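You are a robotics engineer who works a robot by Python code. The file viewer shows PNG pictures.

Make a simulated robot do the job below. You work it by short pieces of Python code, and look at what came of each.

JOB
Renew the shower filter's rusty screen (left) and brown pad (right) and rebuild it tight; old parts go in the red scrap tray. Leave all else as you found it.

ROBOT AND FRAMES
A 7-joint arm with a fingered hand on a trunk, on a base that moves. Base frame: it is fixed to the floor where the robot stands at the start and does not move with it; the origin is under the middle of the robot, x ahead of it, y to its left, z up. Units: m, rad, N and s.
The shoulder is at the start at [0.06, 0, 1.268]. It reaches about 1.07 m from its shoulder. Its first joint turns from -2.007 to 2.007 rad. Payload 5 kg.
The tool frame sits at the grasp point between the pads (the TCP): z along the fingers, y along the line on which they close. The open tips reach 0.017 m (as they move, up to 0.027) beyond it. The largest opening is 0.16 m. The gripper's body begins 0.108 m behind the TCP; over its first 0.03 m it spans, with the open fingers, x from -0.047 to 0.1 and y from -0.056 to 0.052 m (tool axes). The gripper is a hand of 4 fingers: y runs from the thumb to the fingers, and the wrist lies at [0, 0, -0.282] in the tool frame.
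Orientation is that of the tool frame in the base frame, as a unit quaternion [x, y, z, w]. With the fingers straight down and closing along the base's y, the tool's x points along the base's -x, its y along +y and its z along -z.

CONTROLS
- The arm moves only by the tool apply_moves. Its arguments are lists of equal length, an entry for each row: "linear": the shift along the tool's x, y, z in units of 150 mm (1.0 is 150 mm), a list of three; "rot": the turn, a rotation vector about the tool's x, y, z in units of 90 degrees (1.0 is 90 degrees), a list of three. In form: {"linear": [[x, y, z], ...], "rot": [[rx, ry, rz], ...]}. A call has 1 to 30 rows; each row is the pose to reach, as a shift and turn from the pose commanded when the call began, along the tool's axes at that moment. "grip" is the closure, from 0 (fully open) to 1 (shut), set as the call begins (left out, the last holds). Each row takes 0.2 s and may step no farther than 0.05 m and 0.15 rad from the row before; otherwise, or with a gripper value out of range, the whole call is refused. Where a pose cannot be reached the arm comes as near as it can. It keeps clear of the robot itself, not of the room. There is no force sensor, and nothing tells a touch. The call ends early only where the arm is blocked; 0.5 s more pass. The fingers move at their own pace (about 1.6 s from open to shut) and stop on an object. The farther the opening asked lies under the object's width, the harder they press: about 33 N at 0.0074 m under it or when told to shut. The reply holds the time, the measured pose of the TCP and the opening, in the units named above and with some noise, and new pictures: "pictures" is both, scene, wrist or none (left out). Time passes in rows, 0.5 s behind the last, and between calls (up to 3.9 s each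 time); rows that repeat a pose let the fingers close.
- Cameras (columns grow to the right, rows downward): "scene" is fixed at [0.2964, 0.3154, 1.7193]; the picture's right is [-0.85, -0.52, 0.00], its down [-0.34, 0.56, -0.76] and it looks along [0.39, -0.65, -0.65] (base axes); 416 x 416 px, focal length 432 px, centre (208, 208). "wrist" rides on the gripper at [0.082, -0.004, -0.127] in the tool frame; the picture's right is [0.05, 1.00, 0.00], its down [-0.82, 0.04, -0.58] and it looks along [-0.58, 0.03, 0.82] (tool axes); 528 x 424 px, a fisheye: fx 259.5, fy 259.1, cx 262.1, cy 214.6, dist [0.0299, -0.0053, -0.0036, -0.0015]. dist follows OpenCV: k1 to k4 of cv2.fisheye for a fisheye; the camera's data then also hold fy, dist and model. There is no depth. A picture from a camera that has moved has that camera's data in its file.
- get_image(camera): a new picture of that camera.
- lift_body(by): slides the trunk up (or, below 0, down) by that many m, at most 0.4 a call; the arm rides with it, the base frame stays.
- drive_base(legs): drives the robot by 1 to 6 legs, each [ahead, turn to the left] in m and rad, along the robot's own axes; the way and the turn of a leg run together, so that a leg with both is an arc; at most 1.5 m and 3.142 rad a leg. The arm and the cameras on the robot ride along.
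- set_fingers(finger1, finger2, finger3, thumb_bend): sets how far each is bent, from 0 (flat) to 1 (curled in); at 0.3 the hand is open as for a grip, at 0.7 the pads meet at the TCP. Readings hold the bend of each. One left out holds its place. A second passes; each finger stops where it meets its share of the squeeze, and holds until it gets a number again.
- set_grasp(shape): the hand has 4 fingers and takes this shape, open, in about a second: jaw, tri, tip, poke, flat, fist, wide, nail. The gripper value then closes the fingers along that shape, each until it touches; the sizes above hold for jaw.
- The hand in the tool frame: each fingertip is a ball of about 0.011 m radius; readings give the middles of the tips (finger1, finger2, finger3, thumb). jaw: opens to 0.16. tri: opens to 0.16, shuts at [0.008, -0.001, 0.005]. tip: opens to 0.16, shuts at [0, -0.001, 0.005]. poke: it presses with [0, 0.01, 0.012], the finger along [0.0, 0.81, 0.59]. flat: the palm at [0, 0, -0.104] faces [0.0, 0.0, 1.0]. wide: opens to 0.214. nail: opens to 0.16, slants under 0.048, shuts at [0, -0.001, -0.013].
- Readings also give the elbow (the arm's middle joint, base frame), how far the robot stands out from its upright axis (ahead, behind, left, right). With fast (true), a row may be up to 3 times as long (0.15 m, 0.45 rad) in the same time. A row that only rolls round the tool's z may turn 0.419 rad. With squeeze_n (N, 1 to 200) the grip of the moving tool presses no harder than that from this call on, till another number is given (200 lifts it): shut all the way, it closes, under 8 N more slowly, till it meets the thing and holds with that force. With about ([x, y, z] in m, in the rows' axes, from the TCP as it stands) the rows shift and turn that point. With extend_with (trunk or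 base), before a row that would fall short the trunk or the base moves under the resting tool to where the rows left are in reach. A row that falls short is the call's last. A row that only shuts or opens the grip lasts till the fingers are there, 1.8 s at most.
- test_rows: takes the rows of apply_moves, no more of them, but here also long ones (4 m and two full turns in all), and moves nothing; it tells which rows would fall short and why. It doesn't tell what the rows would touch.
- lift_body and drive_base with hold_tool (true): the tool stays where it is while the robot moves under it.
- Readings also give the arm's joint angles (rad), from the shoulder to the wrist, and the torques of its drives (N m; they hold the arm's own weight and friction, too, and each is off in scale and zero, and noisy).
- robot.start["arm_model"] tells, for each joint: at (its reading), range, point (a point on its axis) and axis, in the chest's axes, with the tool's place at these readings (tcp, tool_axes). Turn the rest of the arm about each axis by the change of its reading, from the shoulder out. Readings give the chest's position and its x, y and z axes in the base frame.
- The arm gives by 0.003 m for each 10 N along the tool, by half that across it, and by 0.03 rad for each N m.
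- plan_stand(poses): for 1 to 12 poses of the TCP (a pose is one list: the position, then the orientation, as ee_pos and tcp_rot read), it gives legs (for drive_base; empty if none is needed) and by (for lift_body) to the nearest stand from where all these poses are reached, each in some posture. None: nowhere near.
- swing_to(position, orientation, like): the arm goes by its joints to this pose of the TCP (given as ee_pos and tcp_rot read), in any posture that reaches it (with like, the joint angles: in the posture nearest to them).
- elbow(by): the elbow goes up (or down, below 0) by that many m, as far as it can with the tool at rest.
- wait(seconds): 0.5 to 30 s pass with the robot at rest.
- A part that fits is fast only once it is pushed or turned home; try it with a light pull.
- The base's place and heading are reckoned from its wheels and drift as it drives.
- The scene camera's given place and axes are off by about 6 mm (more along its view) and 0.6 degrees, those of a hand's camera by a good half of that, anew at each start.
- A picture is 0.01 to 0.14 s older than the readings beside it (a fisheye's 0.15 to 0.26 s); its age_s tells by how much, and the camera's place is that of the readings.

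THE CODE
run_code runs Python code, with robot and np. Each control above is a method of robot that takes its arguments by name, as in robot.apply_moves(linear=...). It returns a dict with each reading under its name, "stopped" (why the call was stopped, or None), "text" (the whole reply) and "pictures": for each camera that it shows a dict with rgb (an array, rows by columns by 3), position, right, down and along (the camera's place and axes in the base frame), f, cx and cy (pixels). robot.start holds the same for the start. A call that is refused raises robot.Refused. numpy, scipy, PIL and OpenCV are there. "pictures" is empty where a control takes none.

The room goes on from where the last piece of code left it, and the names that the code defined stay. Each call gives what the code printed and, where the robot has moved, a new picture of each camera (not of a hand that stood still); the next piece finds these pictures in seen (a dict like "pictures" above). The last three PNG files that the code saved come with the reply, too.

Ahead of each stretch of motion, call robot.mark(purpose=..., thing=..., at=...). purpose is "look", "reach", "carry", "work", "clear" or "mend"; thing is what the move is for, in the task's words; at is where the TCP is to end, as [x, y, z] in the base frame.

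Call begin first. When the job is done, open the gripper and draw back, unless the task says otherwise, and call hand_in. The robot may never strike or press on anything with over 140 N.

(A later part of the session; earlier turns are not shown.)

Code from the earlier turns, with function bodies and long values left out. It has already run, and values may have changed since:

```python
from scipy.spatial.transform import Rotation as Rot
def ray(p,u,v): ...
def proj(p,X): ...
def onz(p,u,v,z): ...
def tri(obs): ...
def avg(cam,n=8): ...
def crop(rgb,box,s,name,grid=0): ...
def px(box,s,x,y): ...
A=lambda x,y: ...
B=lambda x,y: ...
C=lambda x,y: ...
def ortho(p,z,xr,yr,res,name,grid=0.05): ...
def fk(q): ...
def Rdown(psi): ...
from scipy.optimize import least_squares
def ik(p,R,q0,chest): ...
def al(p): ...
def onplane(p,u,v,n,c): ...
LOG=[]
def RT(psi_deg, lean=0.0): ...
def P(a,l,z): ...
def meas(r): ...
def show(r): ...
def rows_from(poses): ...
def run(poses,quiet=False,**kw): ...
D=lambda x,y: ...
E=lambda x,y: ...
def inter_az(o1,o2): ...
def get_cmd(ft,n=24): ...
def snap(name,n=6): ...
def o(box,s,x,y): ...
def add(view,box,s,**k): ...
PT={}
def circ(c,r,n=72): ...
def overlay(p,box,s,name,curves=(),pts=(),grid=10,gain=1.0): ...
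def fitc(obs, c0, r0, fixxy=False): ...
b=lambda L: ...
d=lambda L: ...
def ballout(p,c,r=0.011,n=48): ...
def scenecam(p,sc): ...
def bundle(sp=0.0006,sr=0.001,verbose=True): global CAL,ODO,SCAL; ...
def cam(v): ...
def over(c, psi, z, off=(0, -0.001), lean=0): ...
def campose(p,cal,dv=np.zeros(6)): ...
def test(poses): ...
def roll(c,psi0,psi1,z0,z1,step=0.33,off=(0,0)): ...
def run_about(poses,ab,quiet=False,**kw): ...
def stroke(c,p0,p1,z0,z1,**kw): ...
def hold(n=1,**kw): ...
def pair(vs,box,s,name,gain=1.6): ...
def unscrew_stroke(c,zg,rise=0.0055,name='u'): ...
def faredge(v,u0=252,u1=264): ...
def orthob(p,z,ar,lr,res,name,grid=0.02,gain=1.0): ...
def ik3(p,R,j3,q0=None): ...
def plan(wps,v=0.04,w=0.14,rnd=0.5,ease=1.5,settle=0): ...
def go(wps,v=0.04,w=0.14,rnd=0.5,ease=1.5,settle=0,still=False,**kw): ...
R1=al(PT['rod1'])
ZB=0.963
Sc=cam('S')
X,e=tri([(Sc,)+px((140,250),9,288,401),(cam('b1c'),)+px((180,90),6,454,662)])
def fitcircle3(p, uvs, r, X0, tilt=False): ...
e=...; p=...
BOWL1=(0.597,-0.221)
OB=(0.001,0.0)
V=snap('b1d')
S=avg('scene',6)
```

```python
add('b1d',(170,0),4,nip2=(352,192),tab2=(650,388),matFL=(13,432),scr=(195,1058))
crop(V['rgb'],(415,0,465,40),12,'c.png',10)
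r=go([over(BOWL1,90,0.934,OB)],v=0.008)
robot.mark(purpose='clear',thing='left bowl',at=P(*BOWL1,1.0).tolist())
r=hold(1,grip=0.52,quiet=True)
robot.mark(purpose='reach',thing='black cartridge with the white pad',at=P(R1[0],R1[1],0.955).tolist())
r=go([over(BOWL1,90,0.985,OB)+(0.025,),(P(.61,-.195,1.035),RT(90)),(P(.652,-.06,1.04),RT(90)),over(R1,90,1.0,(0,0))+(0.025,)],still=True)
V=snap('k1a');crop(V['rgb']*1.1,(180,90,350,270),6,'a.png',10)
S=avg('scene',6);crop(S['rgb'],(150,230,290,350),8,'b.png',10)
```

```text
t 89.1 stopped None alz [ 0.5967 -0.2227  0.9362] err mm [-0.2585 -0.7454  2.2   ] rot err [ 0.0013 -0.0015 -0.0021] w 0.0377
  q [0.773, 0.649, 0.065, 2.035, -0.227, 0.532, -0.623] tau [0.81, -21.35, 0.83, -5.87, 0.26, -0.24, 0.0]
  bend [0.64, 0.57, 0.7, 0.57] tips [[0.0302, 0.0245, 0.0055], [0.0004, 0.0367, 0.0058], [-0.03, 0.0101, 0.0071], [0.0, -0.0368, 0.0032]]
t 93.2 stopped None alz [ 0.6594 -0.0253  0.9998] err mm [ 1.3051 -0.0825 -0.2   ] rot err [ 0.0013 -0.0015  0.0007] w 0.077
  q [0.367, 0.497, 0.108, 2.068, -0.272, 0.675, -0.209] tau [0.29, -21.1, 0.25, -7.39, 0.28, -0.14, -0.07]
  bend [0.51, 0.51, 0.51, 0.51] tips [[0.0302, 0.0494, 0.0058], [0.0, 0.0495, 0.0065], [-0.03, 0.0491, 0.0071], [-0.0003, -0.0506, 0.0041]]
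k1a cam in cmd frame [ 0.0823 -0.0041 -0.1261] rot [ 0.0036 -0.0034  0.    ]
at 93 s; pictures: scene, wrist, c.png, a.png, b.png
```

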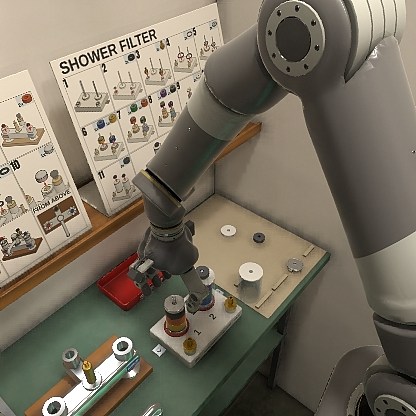

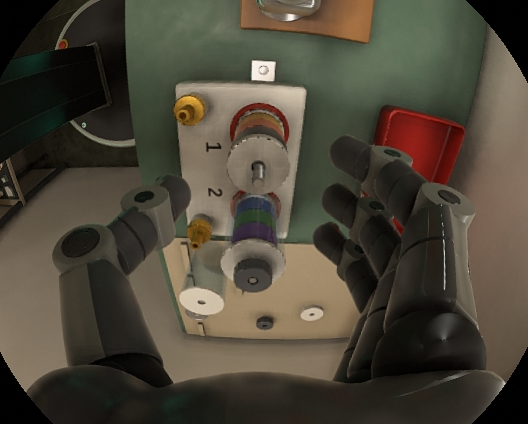

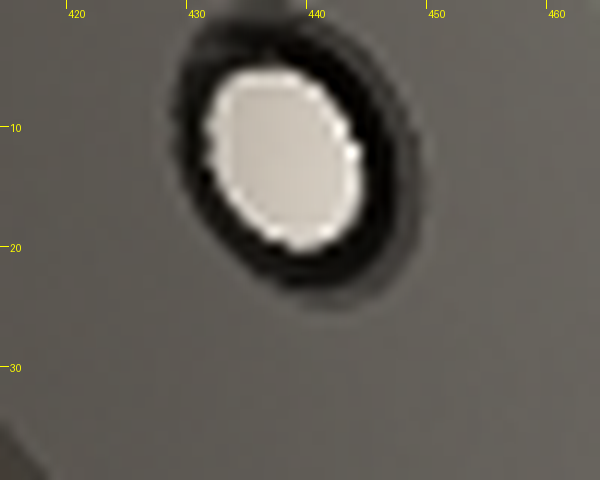

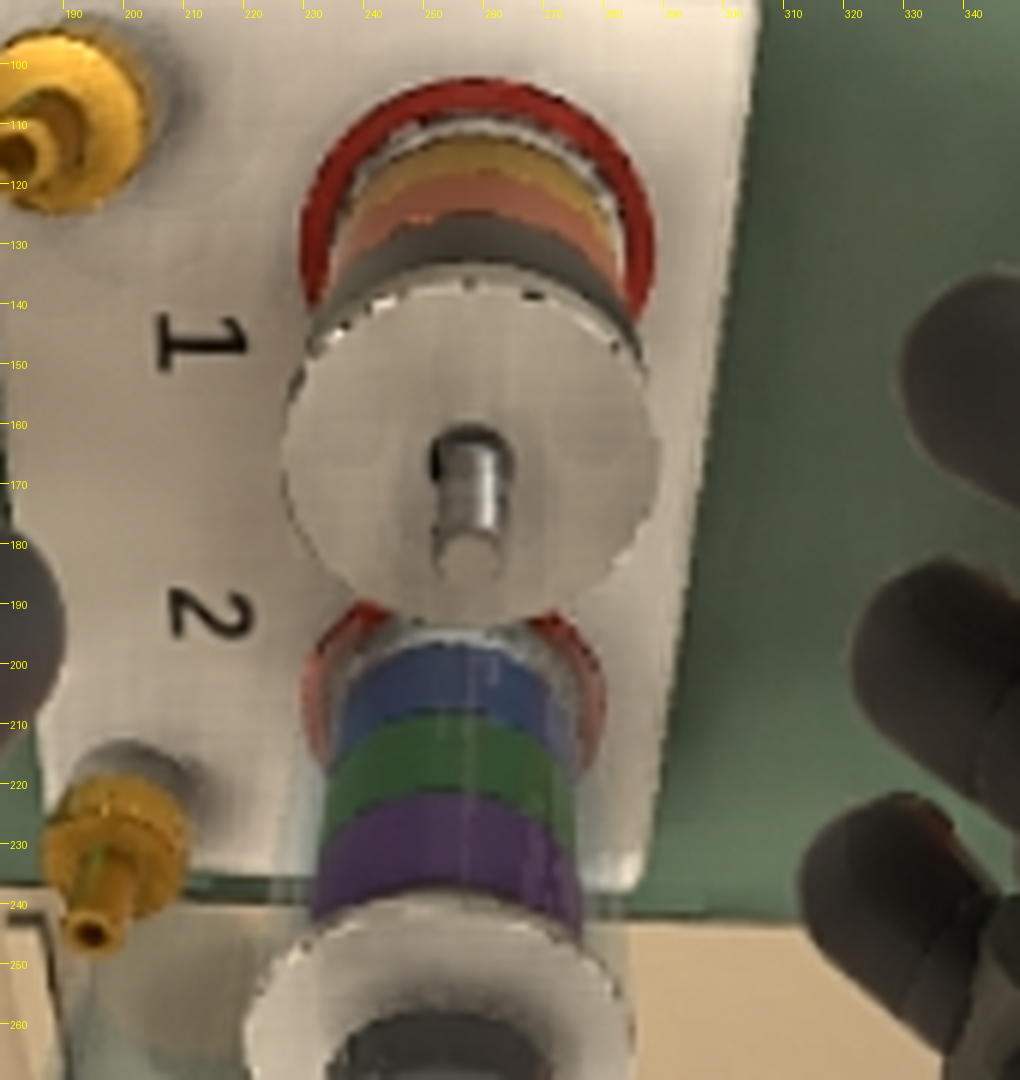

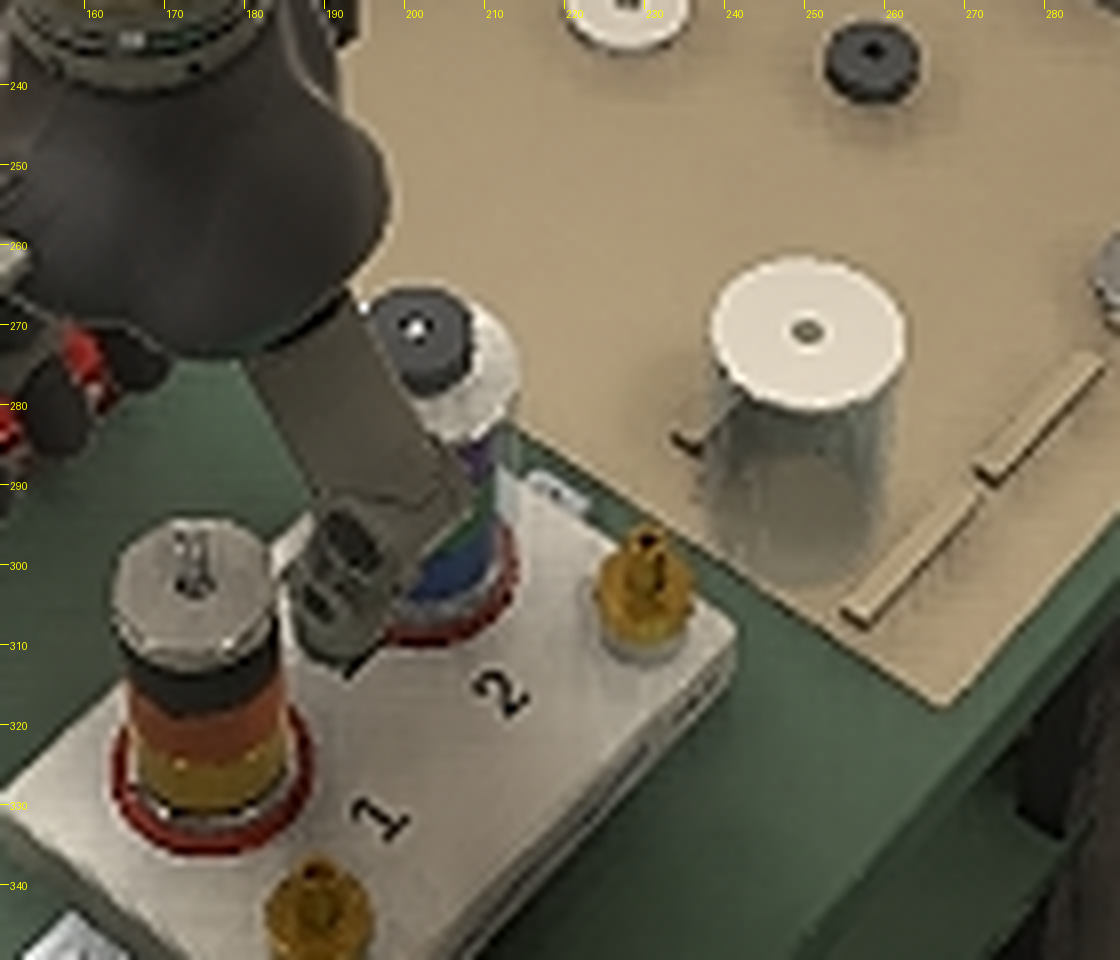

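```python
add('k1a',(180,90),6,rod1=(468,561),nip2=(92,934));add('b1d',(415,0),12,rod2=(285,158))
bundle(verbose=False);R1=al(PT['rod1']);R2=al(PT['rod2']);print(R1,R2,al(PT['matFL']),al(PT['scr']))
p=cam('k1a');q=lambda L:[px((180,90),6,*x) for x in L]
c,rr,e=fitc([(p,q([(283,450),(660,455),(470,282),(470,627),(340,335),(600,340),(345,585),(600,580)]))],PT['rod1']-[0,0,.02],.022,True);print('pad top',al(c),rr,e)
def zedge(p,uv,c,r):
    o,d=ray(p,*uv);oo=o[:2]-c[:2];dd=d[:2];A_=dd@dd;B_=oo@dd;t=(-B_-np.sqrt(B_*B_-A_*(oo@oo-r*r)))/A_;return (o+d*t)[2]
for rr in(.021,.022):
    print(rr,[round(zedge(p,uv,PT['rod1'],rr),4) for uv in q([(472,282),(472,262),(473,211),(474,168),(475,133),(476,115)])])
    print('  W1 col1',[round(zedge(cam('W1'),px((175,190),6,*x),PT['rod1'],rr),4) for x in[(742,530),(735,460),(729,396),(724,339),(722,328)]])
    print('  W1 col2',[round(zedge(cam('W1'),px((175,190),6,*x),PT['rod2'],rr),4) for x in[(385,512),(390,441),(394,381),(397,324)]])
    print('  k1a col2',[round(zedge(p,uv,PT['rod2'],rr),4) for uv in q([(447,888),(449,789),(451,708),(453,641)])])
z0=0.9685
overlay(p,(200,90,320,200),9,'a.png',[circ(np.r_[PT['rod1'][:2],z],r) for z,r in((.969,.022),(.962,.022),(.938,.021),(.914,.021),(.890,.021),(.883,.0295))],gain=1.2)
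```

```text
cal [-4.3  2.7 -0.2 -0.6 -0.3 -5.3] [0.5 0.5 2.8 1.1 1.5 1.9] rms px 0.3677203497033873 [('S', 'scr', np.float64(1.1)), ('W0', 'rod2', np.float64(1.3)), ('W0', 'tab2', np.float64(1.2))]
[ 0.658  -0.025   0.9903] [ 0.6572 -0.1157  0.9901] [ 0.5197 -0.1913  0.8544] [ 0.5568 -0.3707  0.8653]
pad top [ 0.658  -0.025   0.9669] 0.02159050611347388 0.00029074420172508055
0.021 [np.float64(0.9635), np.float64(0.956), np.float64(0.9338), np.float64(0.9107), np.float64(0.8877), np.float64(0.874)]
  W1 col1 [np.float64(0.9618), np.float64(0.9387), np.float64(0.9158), np.float64(0.8936), np.float64(0.8892)]
  W1 col2 [np.float64(0.9612), np.float64(0.9378), np.float64(0.9164), np.float64(0.8944)]
  k1a col2 [np.float64(0.9593), np.float64(0.9355), np.float64(0.9128), np.float64(0.8912)]
0.022 [np.float64(0.9665), np.float64(0.9592), np.float64(0.9374), np.float64(0.9147), np.float64(0.8922), np.float64(0.8788)]
  W1 col1 [np.float64(0.9626), np.float64(0.9396), np.float64(0.9168), np.float64(0.8947), np.float64(0.8903)]
  W1 col2 [np.float64(0.9621), np.float64(0.9388), np.float64(0.9174), np.float64(0.8955)]
  k1a col2 [np.float64(0.9604), np.float64(0.9368), np.float64(0.9143), np.float64(0.8928)]
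at 93 s; pictures: a.png
```

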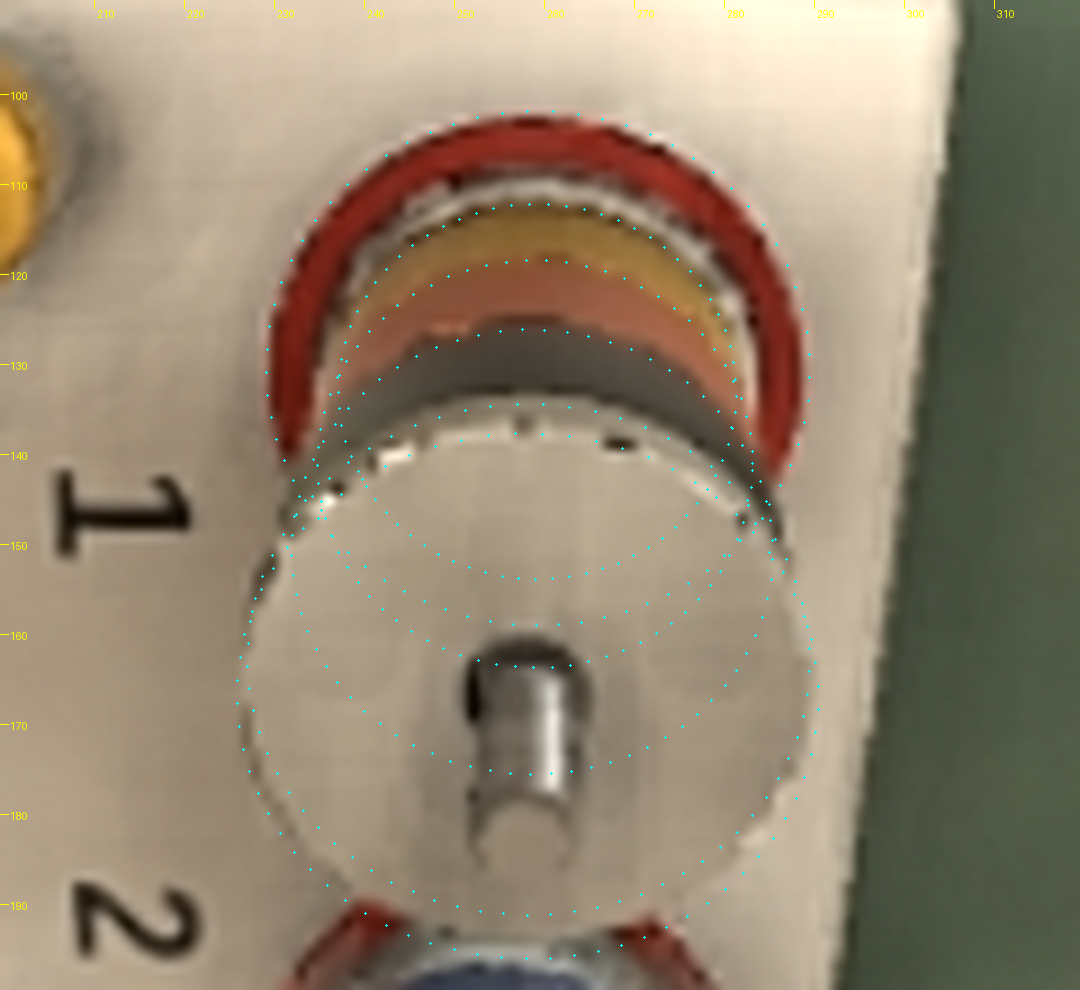

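```python
OC=(0.0,0.0)
r=go([over(R1,90,0.9545,OC)],v=0.025,grip=0.6,quiet=True)
r=hold(2,grip=1.0,squeeze_n=18);Va=snap('k1b')
robot.mark(purpose='carry',thing='black cartridge with the white pad',at=P(0.688,-0.333,0.8725).tolist())
r=go([over(R1,90,1.018,OC)],v=0.016,still=True);Vb=snap('k1c')
pair([Va,Vb],(195,125,325,255),5,'a.png',1.3)
S=avg('scene',6);crop(S['rgb'],(140,250,240,350),9,'b.png',10)
```

```text
t 96.3 stopped None alz [ 0.658  -0.0259  0.9553] err mm [ 0.0058 -0.9137  0.8   ] rot err [-0.0015 -0.0013 -0.0021] w 0.0364
  q [0.356, 0.593, 0.093, 2.068, -0.258, 0.562, -0.168] tau [0.52, -21.36, 0.09, -7.03, 0.18, -0.03, 0.05]
  bend [0.64, 0.59, 0.65, 0.6] tips [[0.0305, 0.0211, 0.0053], [-0.0005, 0.0334, 0.0068], [-0.0297, 0.0205, 0.0056], [0.0001, -0.034, 0.0044]]
k1b cam in cmd frame [ 0.0818 -0.0041 -0.1283] rot [ 0.0018 -0.0018 -0.0011]
t 98.2 stopped None alz [ 0.6576 -0.0253  1.0186] err mm [-0.3986 -0.2684  0.6   ] rot err [-0.0015 -0.0013 -0.0021] w 0.0164
  q [0.372, 0.459, 0.11, 2.068, -0.272, 0.717, -0.234] tau [0.07, -19.68, -0.36, -8.13, 0.18, 0.04, 0.11]
  bend [0.71, 0.62, 0.71, 0.63] tips [[0.0296, 0.0069, 0.0061], [-0.0001, 0.0257, 0.0058], [-0.0308, 0.0068, 0.0053], [0.0001, -0.0258, 0.0045]]
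k1c cam in cmd frame [ 0.0817 -0.0047 -0.1274] rot [ 0.0017 -0.0034 -0.0017]
at 99 s; pictures: scene, wrist, a.png, b.png
```

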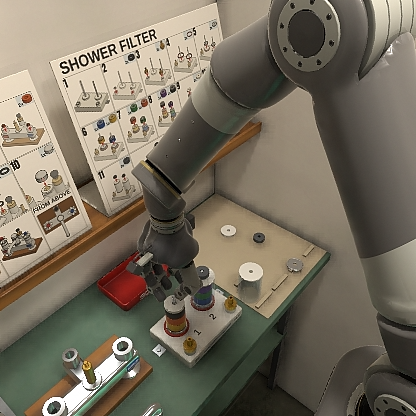

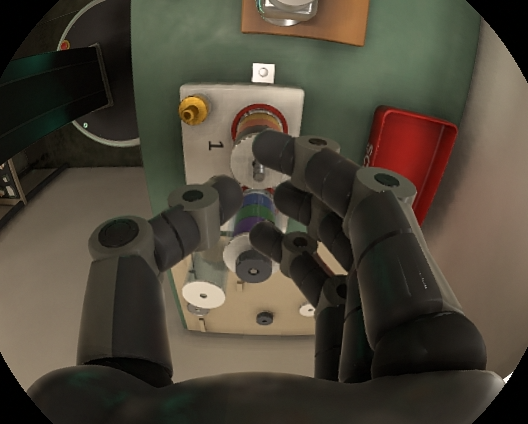

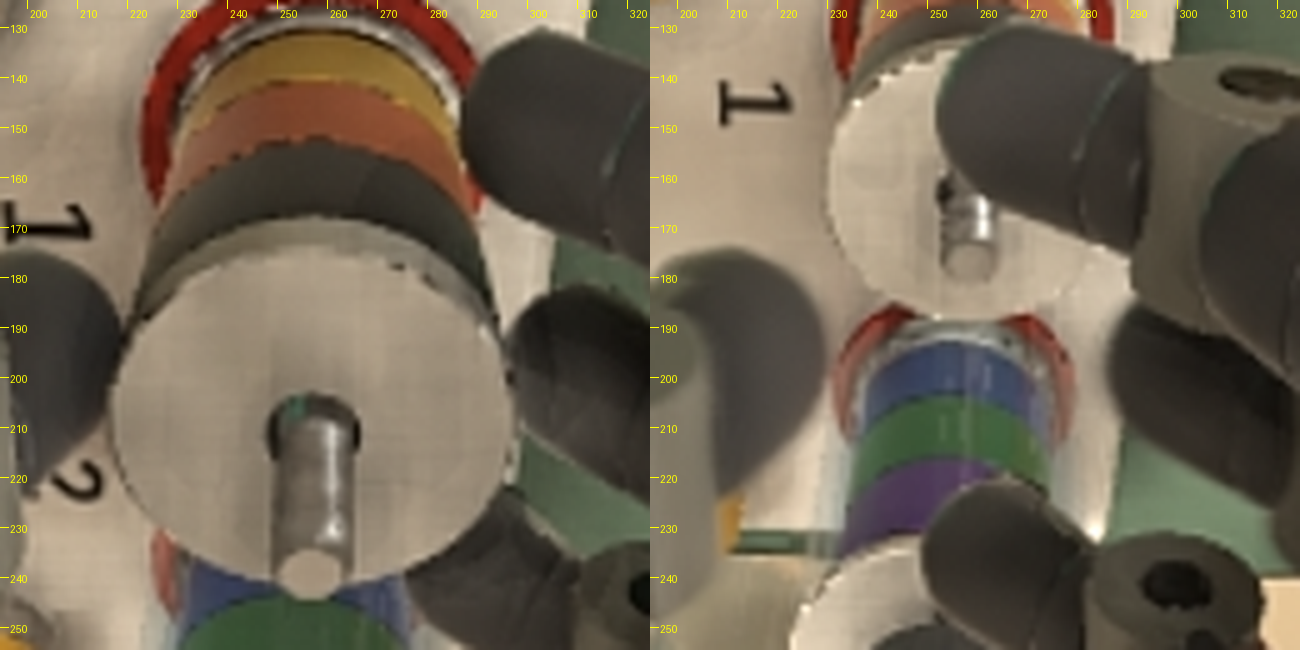

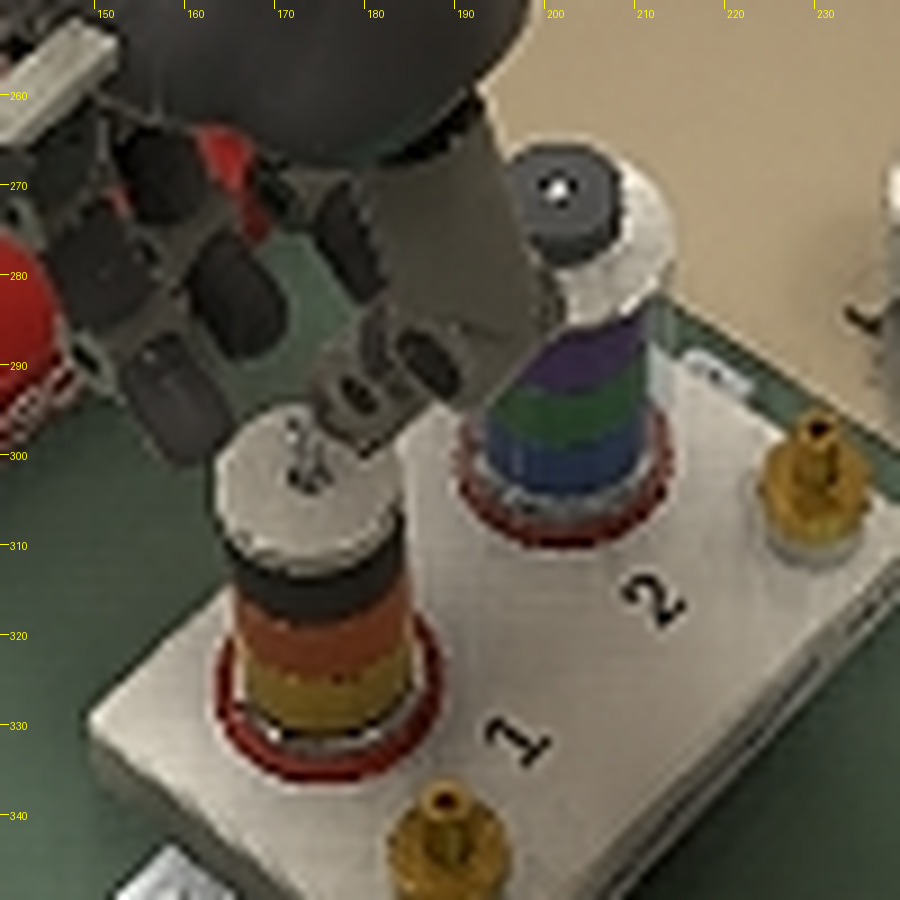

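```python
print([(x['time_s'],x['bend']) for x in LOG[-4:]])
robot.mark(purpose='mend',thing='black cartridge with the white pad',at=P(R1[0],R1[1],0.9545).tolist())
r=run([over(R1,90,z,OC) for z in(1.017,1.014,1.008,0.995,0.978,0.963,0.9545)],grip=0.6)
r=hold(6,grip=1.0,squeeze_n=20);Va=snap('k1d')
crop(Va['rgb']*1.3,(195,125,325,255),7,'a.png',10)
```

```text
[(93.2, [0.51, 0.51, 0.51, 0.51]), (94.4, [0.54, 0.54, 0.54, 0.54]), (96.3, [0.64, 0.59, 0.65, 0.6]), (98.2, [0.71, 0.62, 0.71, 0.63])]
t 100.6 stopped None alz [ 0.6581 -0.025   0.9538] err mm [ 0.1633  0.0218 -0.7   ] rot err [-0.0002 -0.0028 -0.0021] w 0.064
  q [0.372, 0.599, 0.112, 2.068, -0.283, 0.56, -0.145] tau [0.33, -21.93, 0.12, -6.45, 0.21, -0.1, 0.07]
  bend [0.54, 0.54, 0.54, 0.54] tips [[0.0299, 0.0431, 0.0064], [0.0001, 0.0418, 0.0061], [-0.0304, 0.0422, 0.0066], [0.0008, -0.0452, 0.0037]]
t 103.3 stopped None alz [ 0.6583 -0.0262  0.9553] err mm [ 0.3486 -1.1638  0.8   ] rot err [-0.0015 -0.0013 -0.0021] w 0.0295
  q [0.372, 0.597, 0.112, 2.07, -0.281, 0.559, -0.145] tau [0.24, -20.88, 0.28, -6.61, 0.15, 0.17, 0.12]
  bend [0.69, 0.59, 0.71, 0.59] tips [[0.03, 0.0141, 0.0053], [0.0001, 0.0328, 0.0065], [-0.0296, 0.0079, 0.0067], [0.0005, -0.0339, 0.0044]]
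k1d cam in cmd frame [ 0.0827 -0.005  -0.1273] rot [ 0.001  -0.0033 -0.0008]
at 103 s; pictures: scene, wrist, a.png
```

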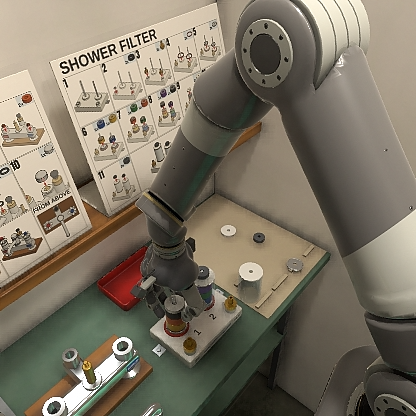

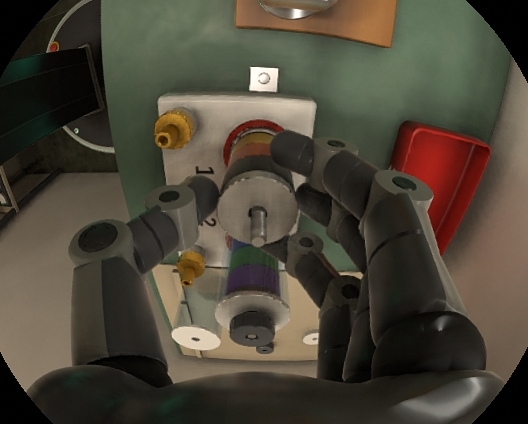

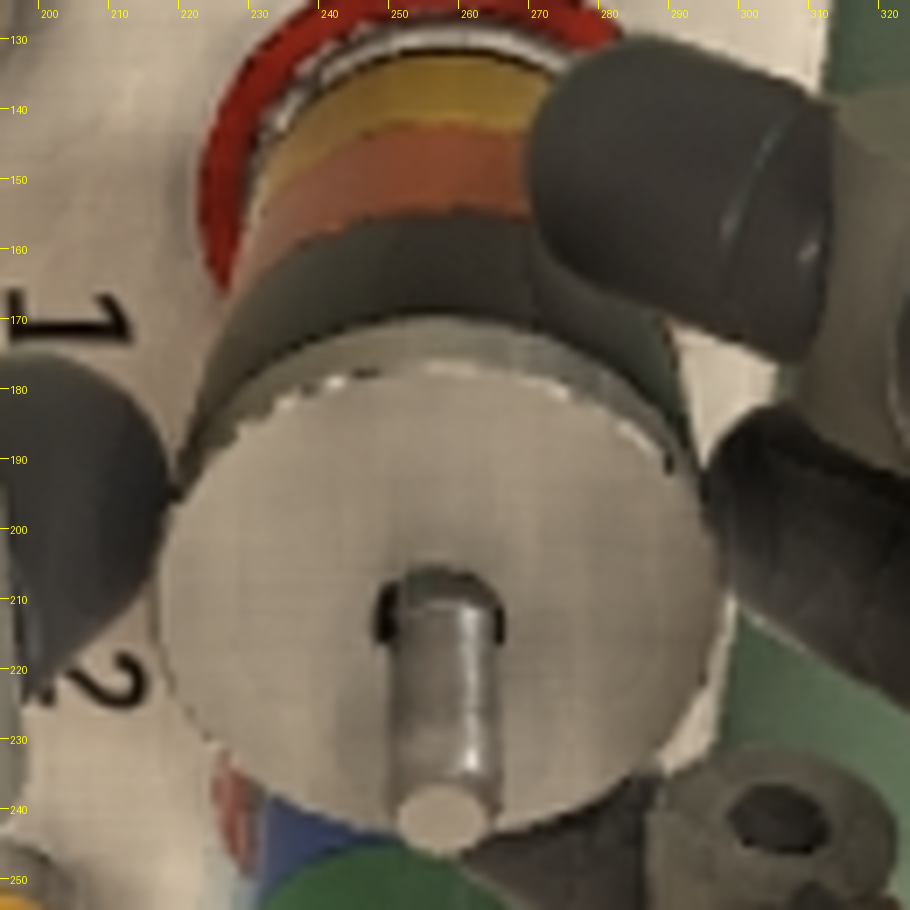

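```python
r=go([over(R1,90,0.9615,OC)],v=0.002,still=True);Vb=snap('k1e')
pair([Va,Vb],(195,125,325,255),5,'a.png',1.3)
```

```text
t 104.7 stopped None alz [ 0.6592 -0.0258  0.9607] err mm [ 1.2069 -0.8272 -0.8   ] rot err [-0.0015 -0.0013 -0.0021] w 0.023
  q [0.375, 0.581, 0.115, 2.07, -0.283, 0.576, -0.152] tau [-0.03, -21.86, 0.77, -7.11, 0.23, -0.08, 0.0]
  bend [0.72, 0.59, 0.73, 0.61] tips [[0.0293, 0.0064, 0.0045], [0.0002, 0.0317, 0.006], [-0.0302, 0.0027, 0.0061], [0.0007, -0.0304, 0.0033]]
k1e cam in cmd frame [ 0.0822 -0.0054 -0.1276] rot [ 0.0012 -0.0014 -0.0005]
at 105 s; pictures: scene, wrist, a.png
```

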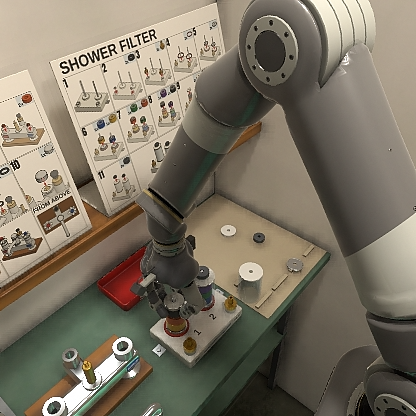

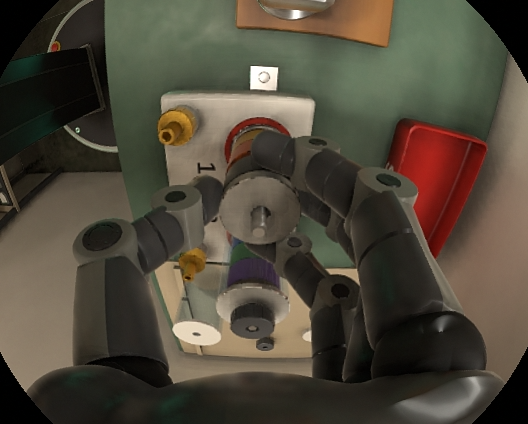

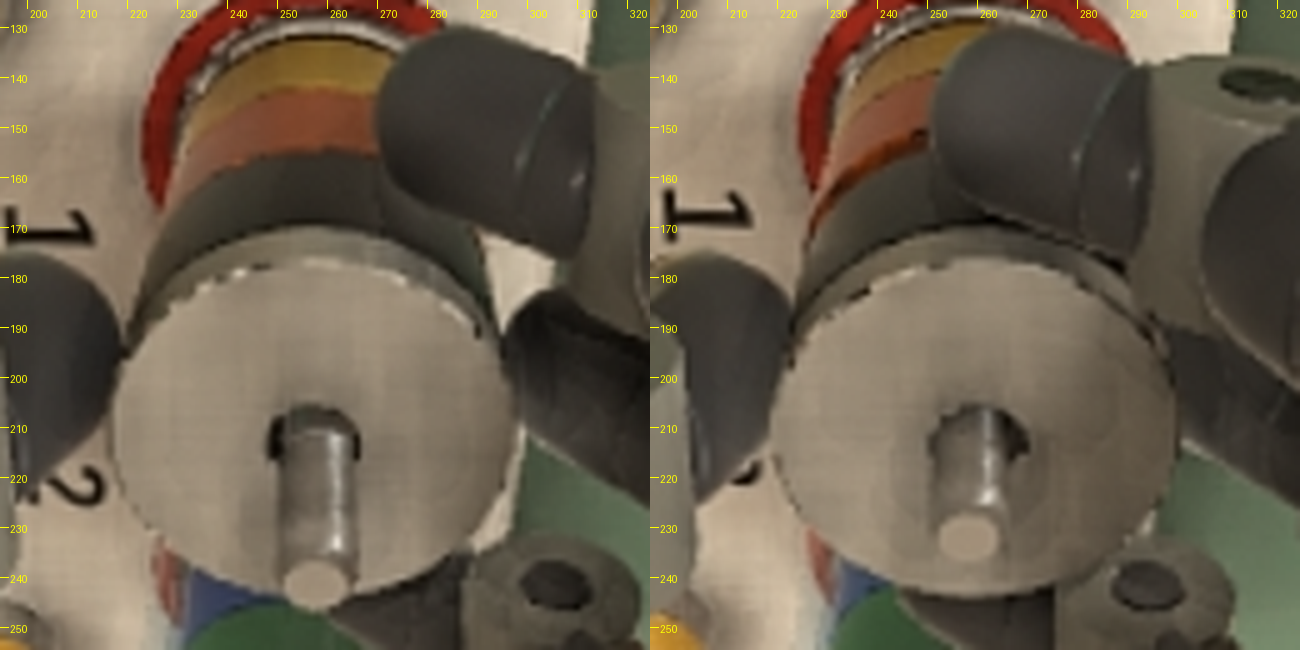

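```python
SK=(0.688,-0.331)
robot.mark(purpose='carry',thing='black cartridge with the white pad',at=P(*SK,0.8725).tolist())
r=go([over(R1,90,1.02,OC)],v=0.016,still=True);Va=snap('k1f')
r=go([(P(.66,-.05,1.035),RT(90)),(P(.68,-.2,1.03),RT(90)),(P(.688,-.31,.99),RT(90)),over(SK,90,0.93,OC),over(SK,90,0.8725,OC)+(0.015,)],v=0.035,ease=2,still=True)
Vb=snap('k1g')
pair([Va,Vb],(195,125,325,255),5,'a.png',1.3)
```

```text
t 106.2 stopped None alz [ 0.6583 -0.0261  1.02  ] err mm [ 0.3331 -1.065   0.    ] rot err [-0.0015 -0.0013 -0.0021] w 0.0227
  q [0.391, 0.456, 0.134, 2.07, -0.29, 0.721, -0.218] tau [-0.14, -19.94, -0.03, -8.86, 0.12, 0.06, -0.02]
  bend [0.72, 0.59, 0.73, 0.61] tips [[0.0293, 0.0064, 0.0045], [0.0002, 0.0317, 0.006], [-0.0302, 0.0027, 0.0061], [0.0007, -0.0304, 0.0033]]
k1f cam in cmd frame [ 0.0813 -0.0062 -0.1279] rot [-0.0011 -0.0025 -0.0019]
t 109.9 stopped None alz [ 0.6896 -0.3301  0.874 ] err mm [1.6273 0.9074 1.5   ] rot err [-0.0015 -0.0013 -0.0021] w 0.0208
  q [0.831, 0.993, 0.059, 1.511, -0.278, 0.742, -0.768] tau [0.71, -28.31, 0.57, -7.73, 0.21, 0.03, 0.06]
  bend [0.72, 0.58, 0.73, 0.62] tips [[0.0302, 0.0047, 0.0043], [0.0005, 0.034, 0.0072], [-0.0301, 0.0, 0.0049], [-0.0001, -0.0268, 0.003]]
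k1g cam in cmd frame [ 0.0827 -0.0047 -0.1287] rot [ 0.0012 -0.0018 -0.0014]
at 110 s; pictures: scene, wrist, a.png
```

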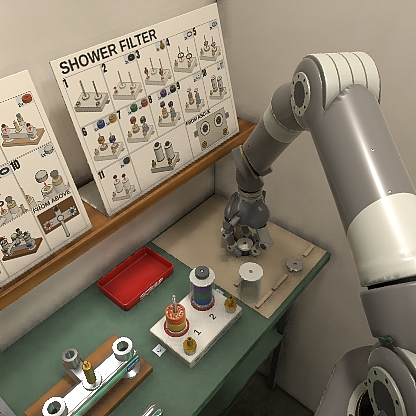

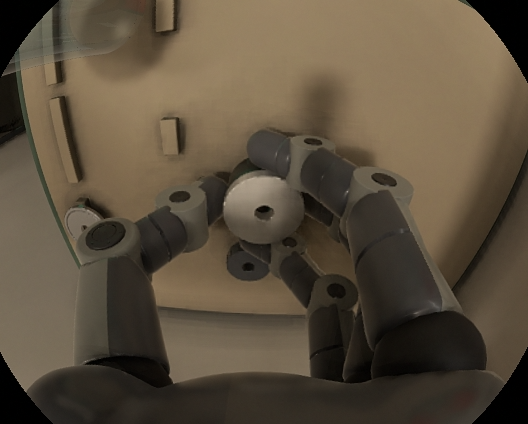

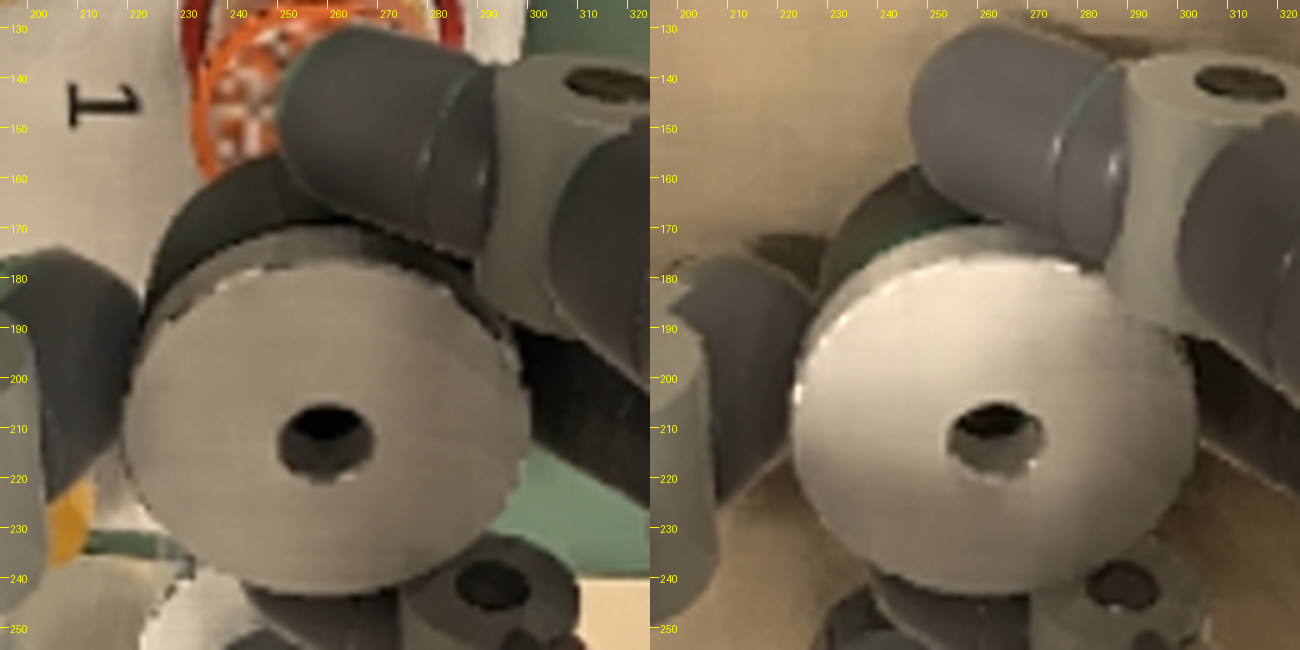

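```python
robot.mark(purpose='clear',thing='black cartridge with the white pad',at=P(*SK,0.93).tolist())
r=hold(1,grip=0.6,squeeze_n=200);
robot.mark(purpose='reach',thing='orange cartridge',at=P(R1[0],R1[1],0.9325).tolist())
r=go([over(SK,90,0.915,OC)],v=0.025,still=False,quiet=True);Va=snap('k1h')
r=go([(P(.686,-.31,.99),RT(90)),(P(.675,-.2,1.035),RT(90)),(P(.66,-.06,1.035),RT(90)),over(R1,90,1.005,OC),over(R1,90,0.9325,OC)+(0.028,)],still=True);Vb=snap('o1a')
pair([Va,Vb],(195,105,325,275),5,'a.png',1.3)
```

```text
t 112.2 stopped None alz [ 0.6882 -0.3312  0.8733] err mm [ 0.1854 -0.2288  0.8   ] rot err [-0.003  -0.0026 -0.0021] w 0.0661
  q [0.833, 0.993, 0.061, 1.513, -0.276, 0.738, -0.768] tau [0.56, -28.36, -0.53, -7.3, -0.04, 0.17, 0.05]
  bend [0.54, 0.52, 0.54, 0.54] tips [[0.0299, 0.0429, 0.0061], [-0.0003, 0.0458, 0.0066], [-0.0304, 0.043, 0.0064], [-0.0003, -0.0452, 0.0041]]
k1h cam in cmd frame [ 0.0833 -0.0057 -0.1292] rot [ 0.0006 -0.0031 -0.0018]
t 116.6 stopped None alz [ 0.6584 -0.0257  0.9333] err mm [ 0.3702 -0.6543  0.8   ] rot err [-0.0002 -0.0028 -0.0021] w 0.0641
  q [0.351, 0.649, 0.089, 2.059, -0.258, 0.51, -0.14] tau [0.3, -23.14, -0.06, -5.71, 0.23, -0.11, 0.07]
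  bend [0.54, 0.54, 0.54, 0.54] tips [[0.03, 0.0411, 0.0064], [0.0001, 0.042, 0.006], [-0.0304, 0.043, 0.0064], [-0.0003, -0.0452, 0.0041]]
o1a cam in cmd frame [ 0.0822 -0.0041 -0.1267] rot [ 0.0027 -0.003  -0.0011]
at 117 s; pictures: scene, wrist, a.png
```

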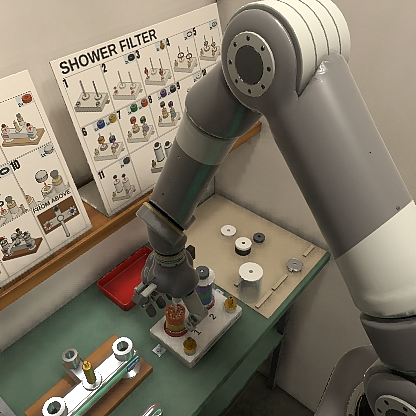

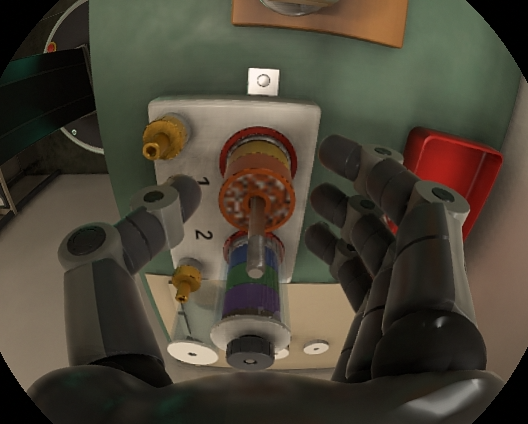

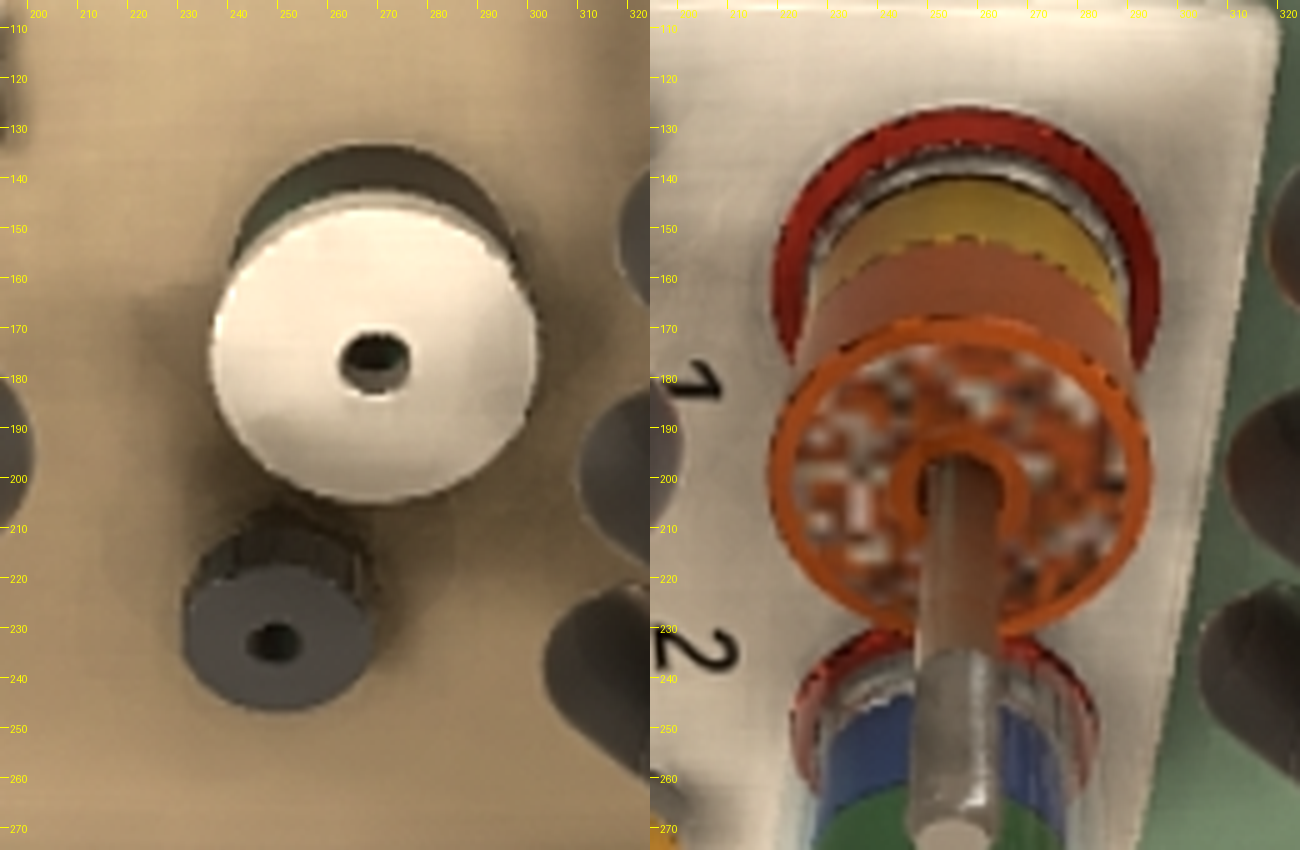

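```python
SO=(0.690,-0.268)
r=hold(1,grip=0.79);Va=snap('o1b')
gap=lambda r:r['fingertips'][1][1]-r['fingertips'][3][1]-0.022
print(gap(r))
if gap(r)<0.0425:
    robot.mark(purpose='carry',thing='orange cartridge',at=P(*SO,0.8725).tolist())
    r=go([over(R1,90,1.02,OC)],v=0.018,still=True);Vb=snap('o1c')
    pair([Va,Vb],(195,125,325,255),5,'a.png',1.3)
```

```text
t 117.9 stopped None alz [ 0.654  -0.0253  0.9327] err mm [-4.0327 -0.3301  0.2   ] rot err [0.0015 0.0013 0.0007] w 0.0341
  q [0.351, 0.646, 0.089, 2.068, -0.257, 0.503, -0.138] tau [0.09, -24.49, 0.67, -10.24, 0.12, -1.61, 0.15]
  bend [0.69, 0.58, 0.69, 0.61] tips [[0.0301, 0.0148, 0.0017], [-0.0003, 0.0339, 0.0053], [-0.0298, 0.0143, 0.0029], [0.0003, -0.0266, 0.0022]]
o1b cam in cmd frame [ 0.0819 -0.0075 -0.1277] rot [ 0.0017 -0.0008  0.0017]
0.0385
t 120.0 stopped None alz [ 0.6604 -0.026   1.0203] err mm [ 2.4388 -0.9384  0.3   ] rot err [-0.0002 -0.0028  0.0007] w 0.0365
  q [0.375, 0.457, 0.115, 2.066, -0.276, 0.723, -0.232] tau [0.69, -20.07, -0.3, -8.11, 0.12, 0.05, 0.03]
  bend [0.62, 0.59, 0.63, 0.61] tips [[0.0303, 0.0262, 0.0057], [0.0006, 0.0319, 0.0074], [-0.03, 0.0259, 0.0061], [-0.0001, -0.0324, 0.0043]]
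o1c cam in cmd frame [ 0.0823 -0.0048 -0.1281] rot [ 0.0034 -0.0009 -0.0018]
at 120 s; pictures: scene, wrist, a.png
```

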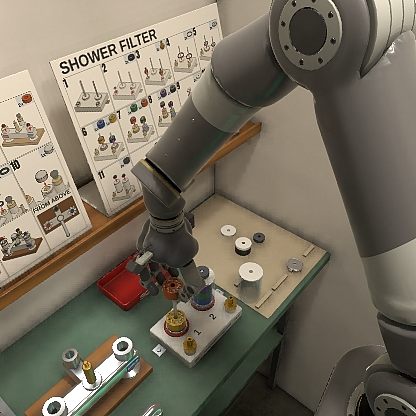

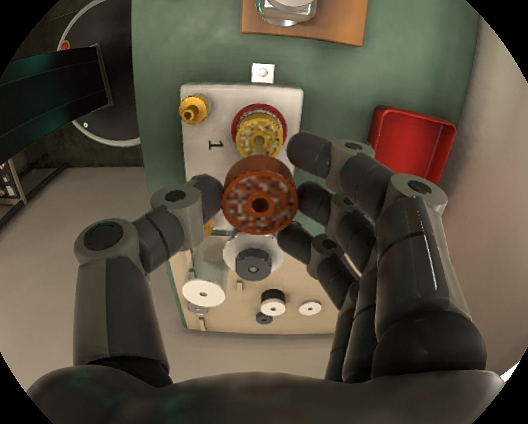

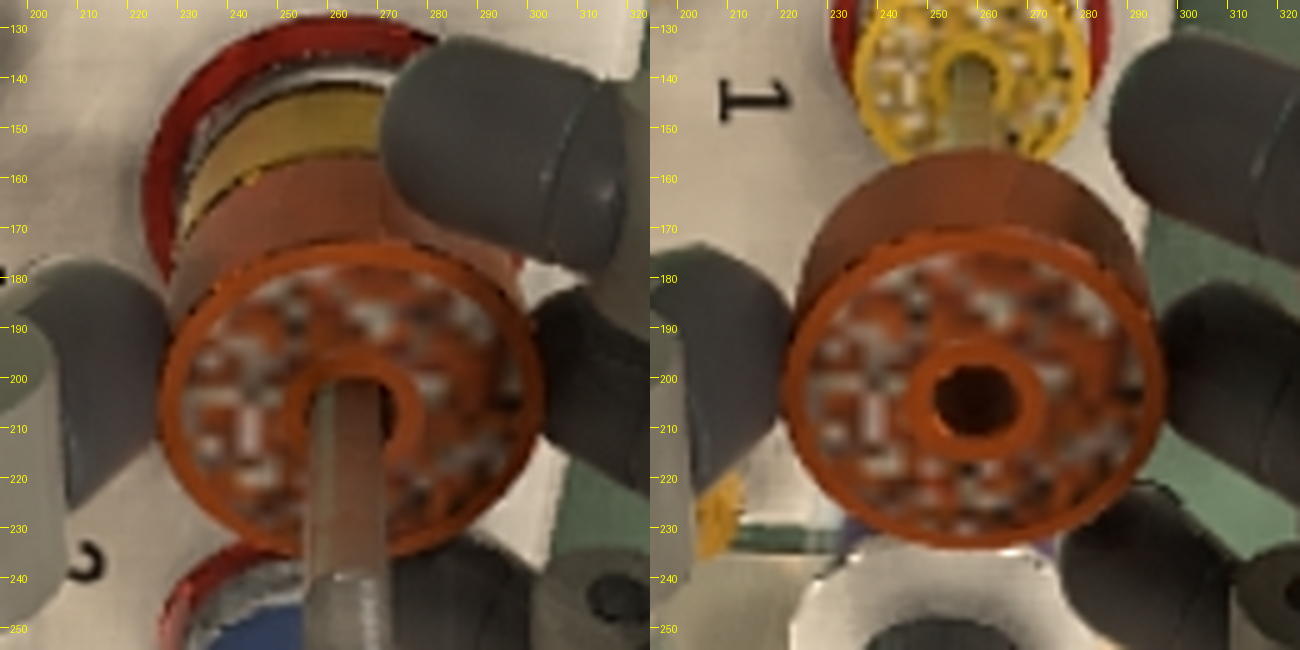

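```python
SO=(0.690,-0.267);OP=(0,0.0015)
r=go([(P(.66,-.05,1.035),RT(90)),(P(.683,-.18,1.035),RT(90)),(P(.689,-.255,1.0),RT(90)),over(SO,90,0.93,OP),over(SO,90,0.8725,OP)+(0.015,)],v=0.04,ease=2)
robot.mark(purpose='clear',thing='orange cartridge',at=P(*SO,0.93).tolist())
r=hold(1,grip=0.62,quiet=True)
r=go([over(SO,90,0.915,OP)],v=0.025,quiet=True);Va=snap('o1d')
robot.mark(purpose='reach',thing='yellow cartridge',at=P(R1[0],R1[1],0.9115).tolist())
r=go([(P(.688,-.255,.995),RT(90)),(P(.675,-.18,1.035),RT(90)),(P(.66,-.06,1.035),RT(90)),over(R1,90,1.005,OP),over(R1,90,0.9115,OP)+(0.028,)],still=True);Vb=snap('y1a')
pair([Va,Vb],(195,105,325,275),5,'a.png',1.3)
```

```text
t 123.3 stopped None alz [ 0.6891 -0.2673  0.8736] err mm [ 0.63   -0.3168  1.1   ] rot err [-0.0015 -0.0013  0.0007] w 0.0351
  q [0.75, 0.934, 0.07, 1.649, -0.272, 0.649, -0.632] tau [0.78, -26.6, 0.34, -6.68, 0.3, -0.2, 0.17]
  bend [0.63, 0.6, 0.63, 0.61] tips [[0.03, 0.0252, 0.006], [0.0001, 0.0309, 0.0077], [-0.0304, 0.0246, 0.0057], [-0.0002, -0.0316, 0.0038]]
o1d cam in cmd frame [ 0.0818 -0.0055 -0.1267] rot [ 0.0004 -0.0028 -0.0016]
t 129.2 stopped None alz [ 0.6582 -0.0257  0.911 ] err mm [ 1.6726 -0.6852 -0.5   ] rot err [ 0.0026 -0.003   0.0007] w 0.0618
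  q [0.339, 0.693, 0.072, 2.053, -0.239, 0.464, -0.136] tau [-0.24, -23.1, -0.2, -5.41, 0.15, -0.14, -0.01]
  bend [0.55, 0.55, 0.55, 0.55] tips [[0.03, 0.0406, 0.0063], [-0.0002, 0.0413, 0.0063], [-0.0307, 0.0413, 0.006], [0.0, -0.0427, 0.0037]]
y1a cam in cmd frame [ 0.0813 -0.0035 -0.1283] rot [ 0.0017 -0.0023  0.0001]
at 129 s; pictures: scene, wrist, a.png
```

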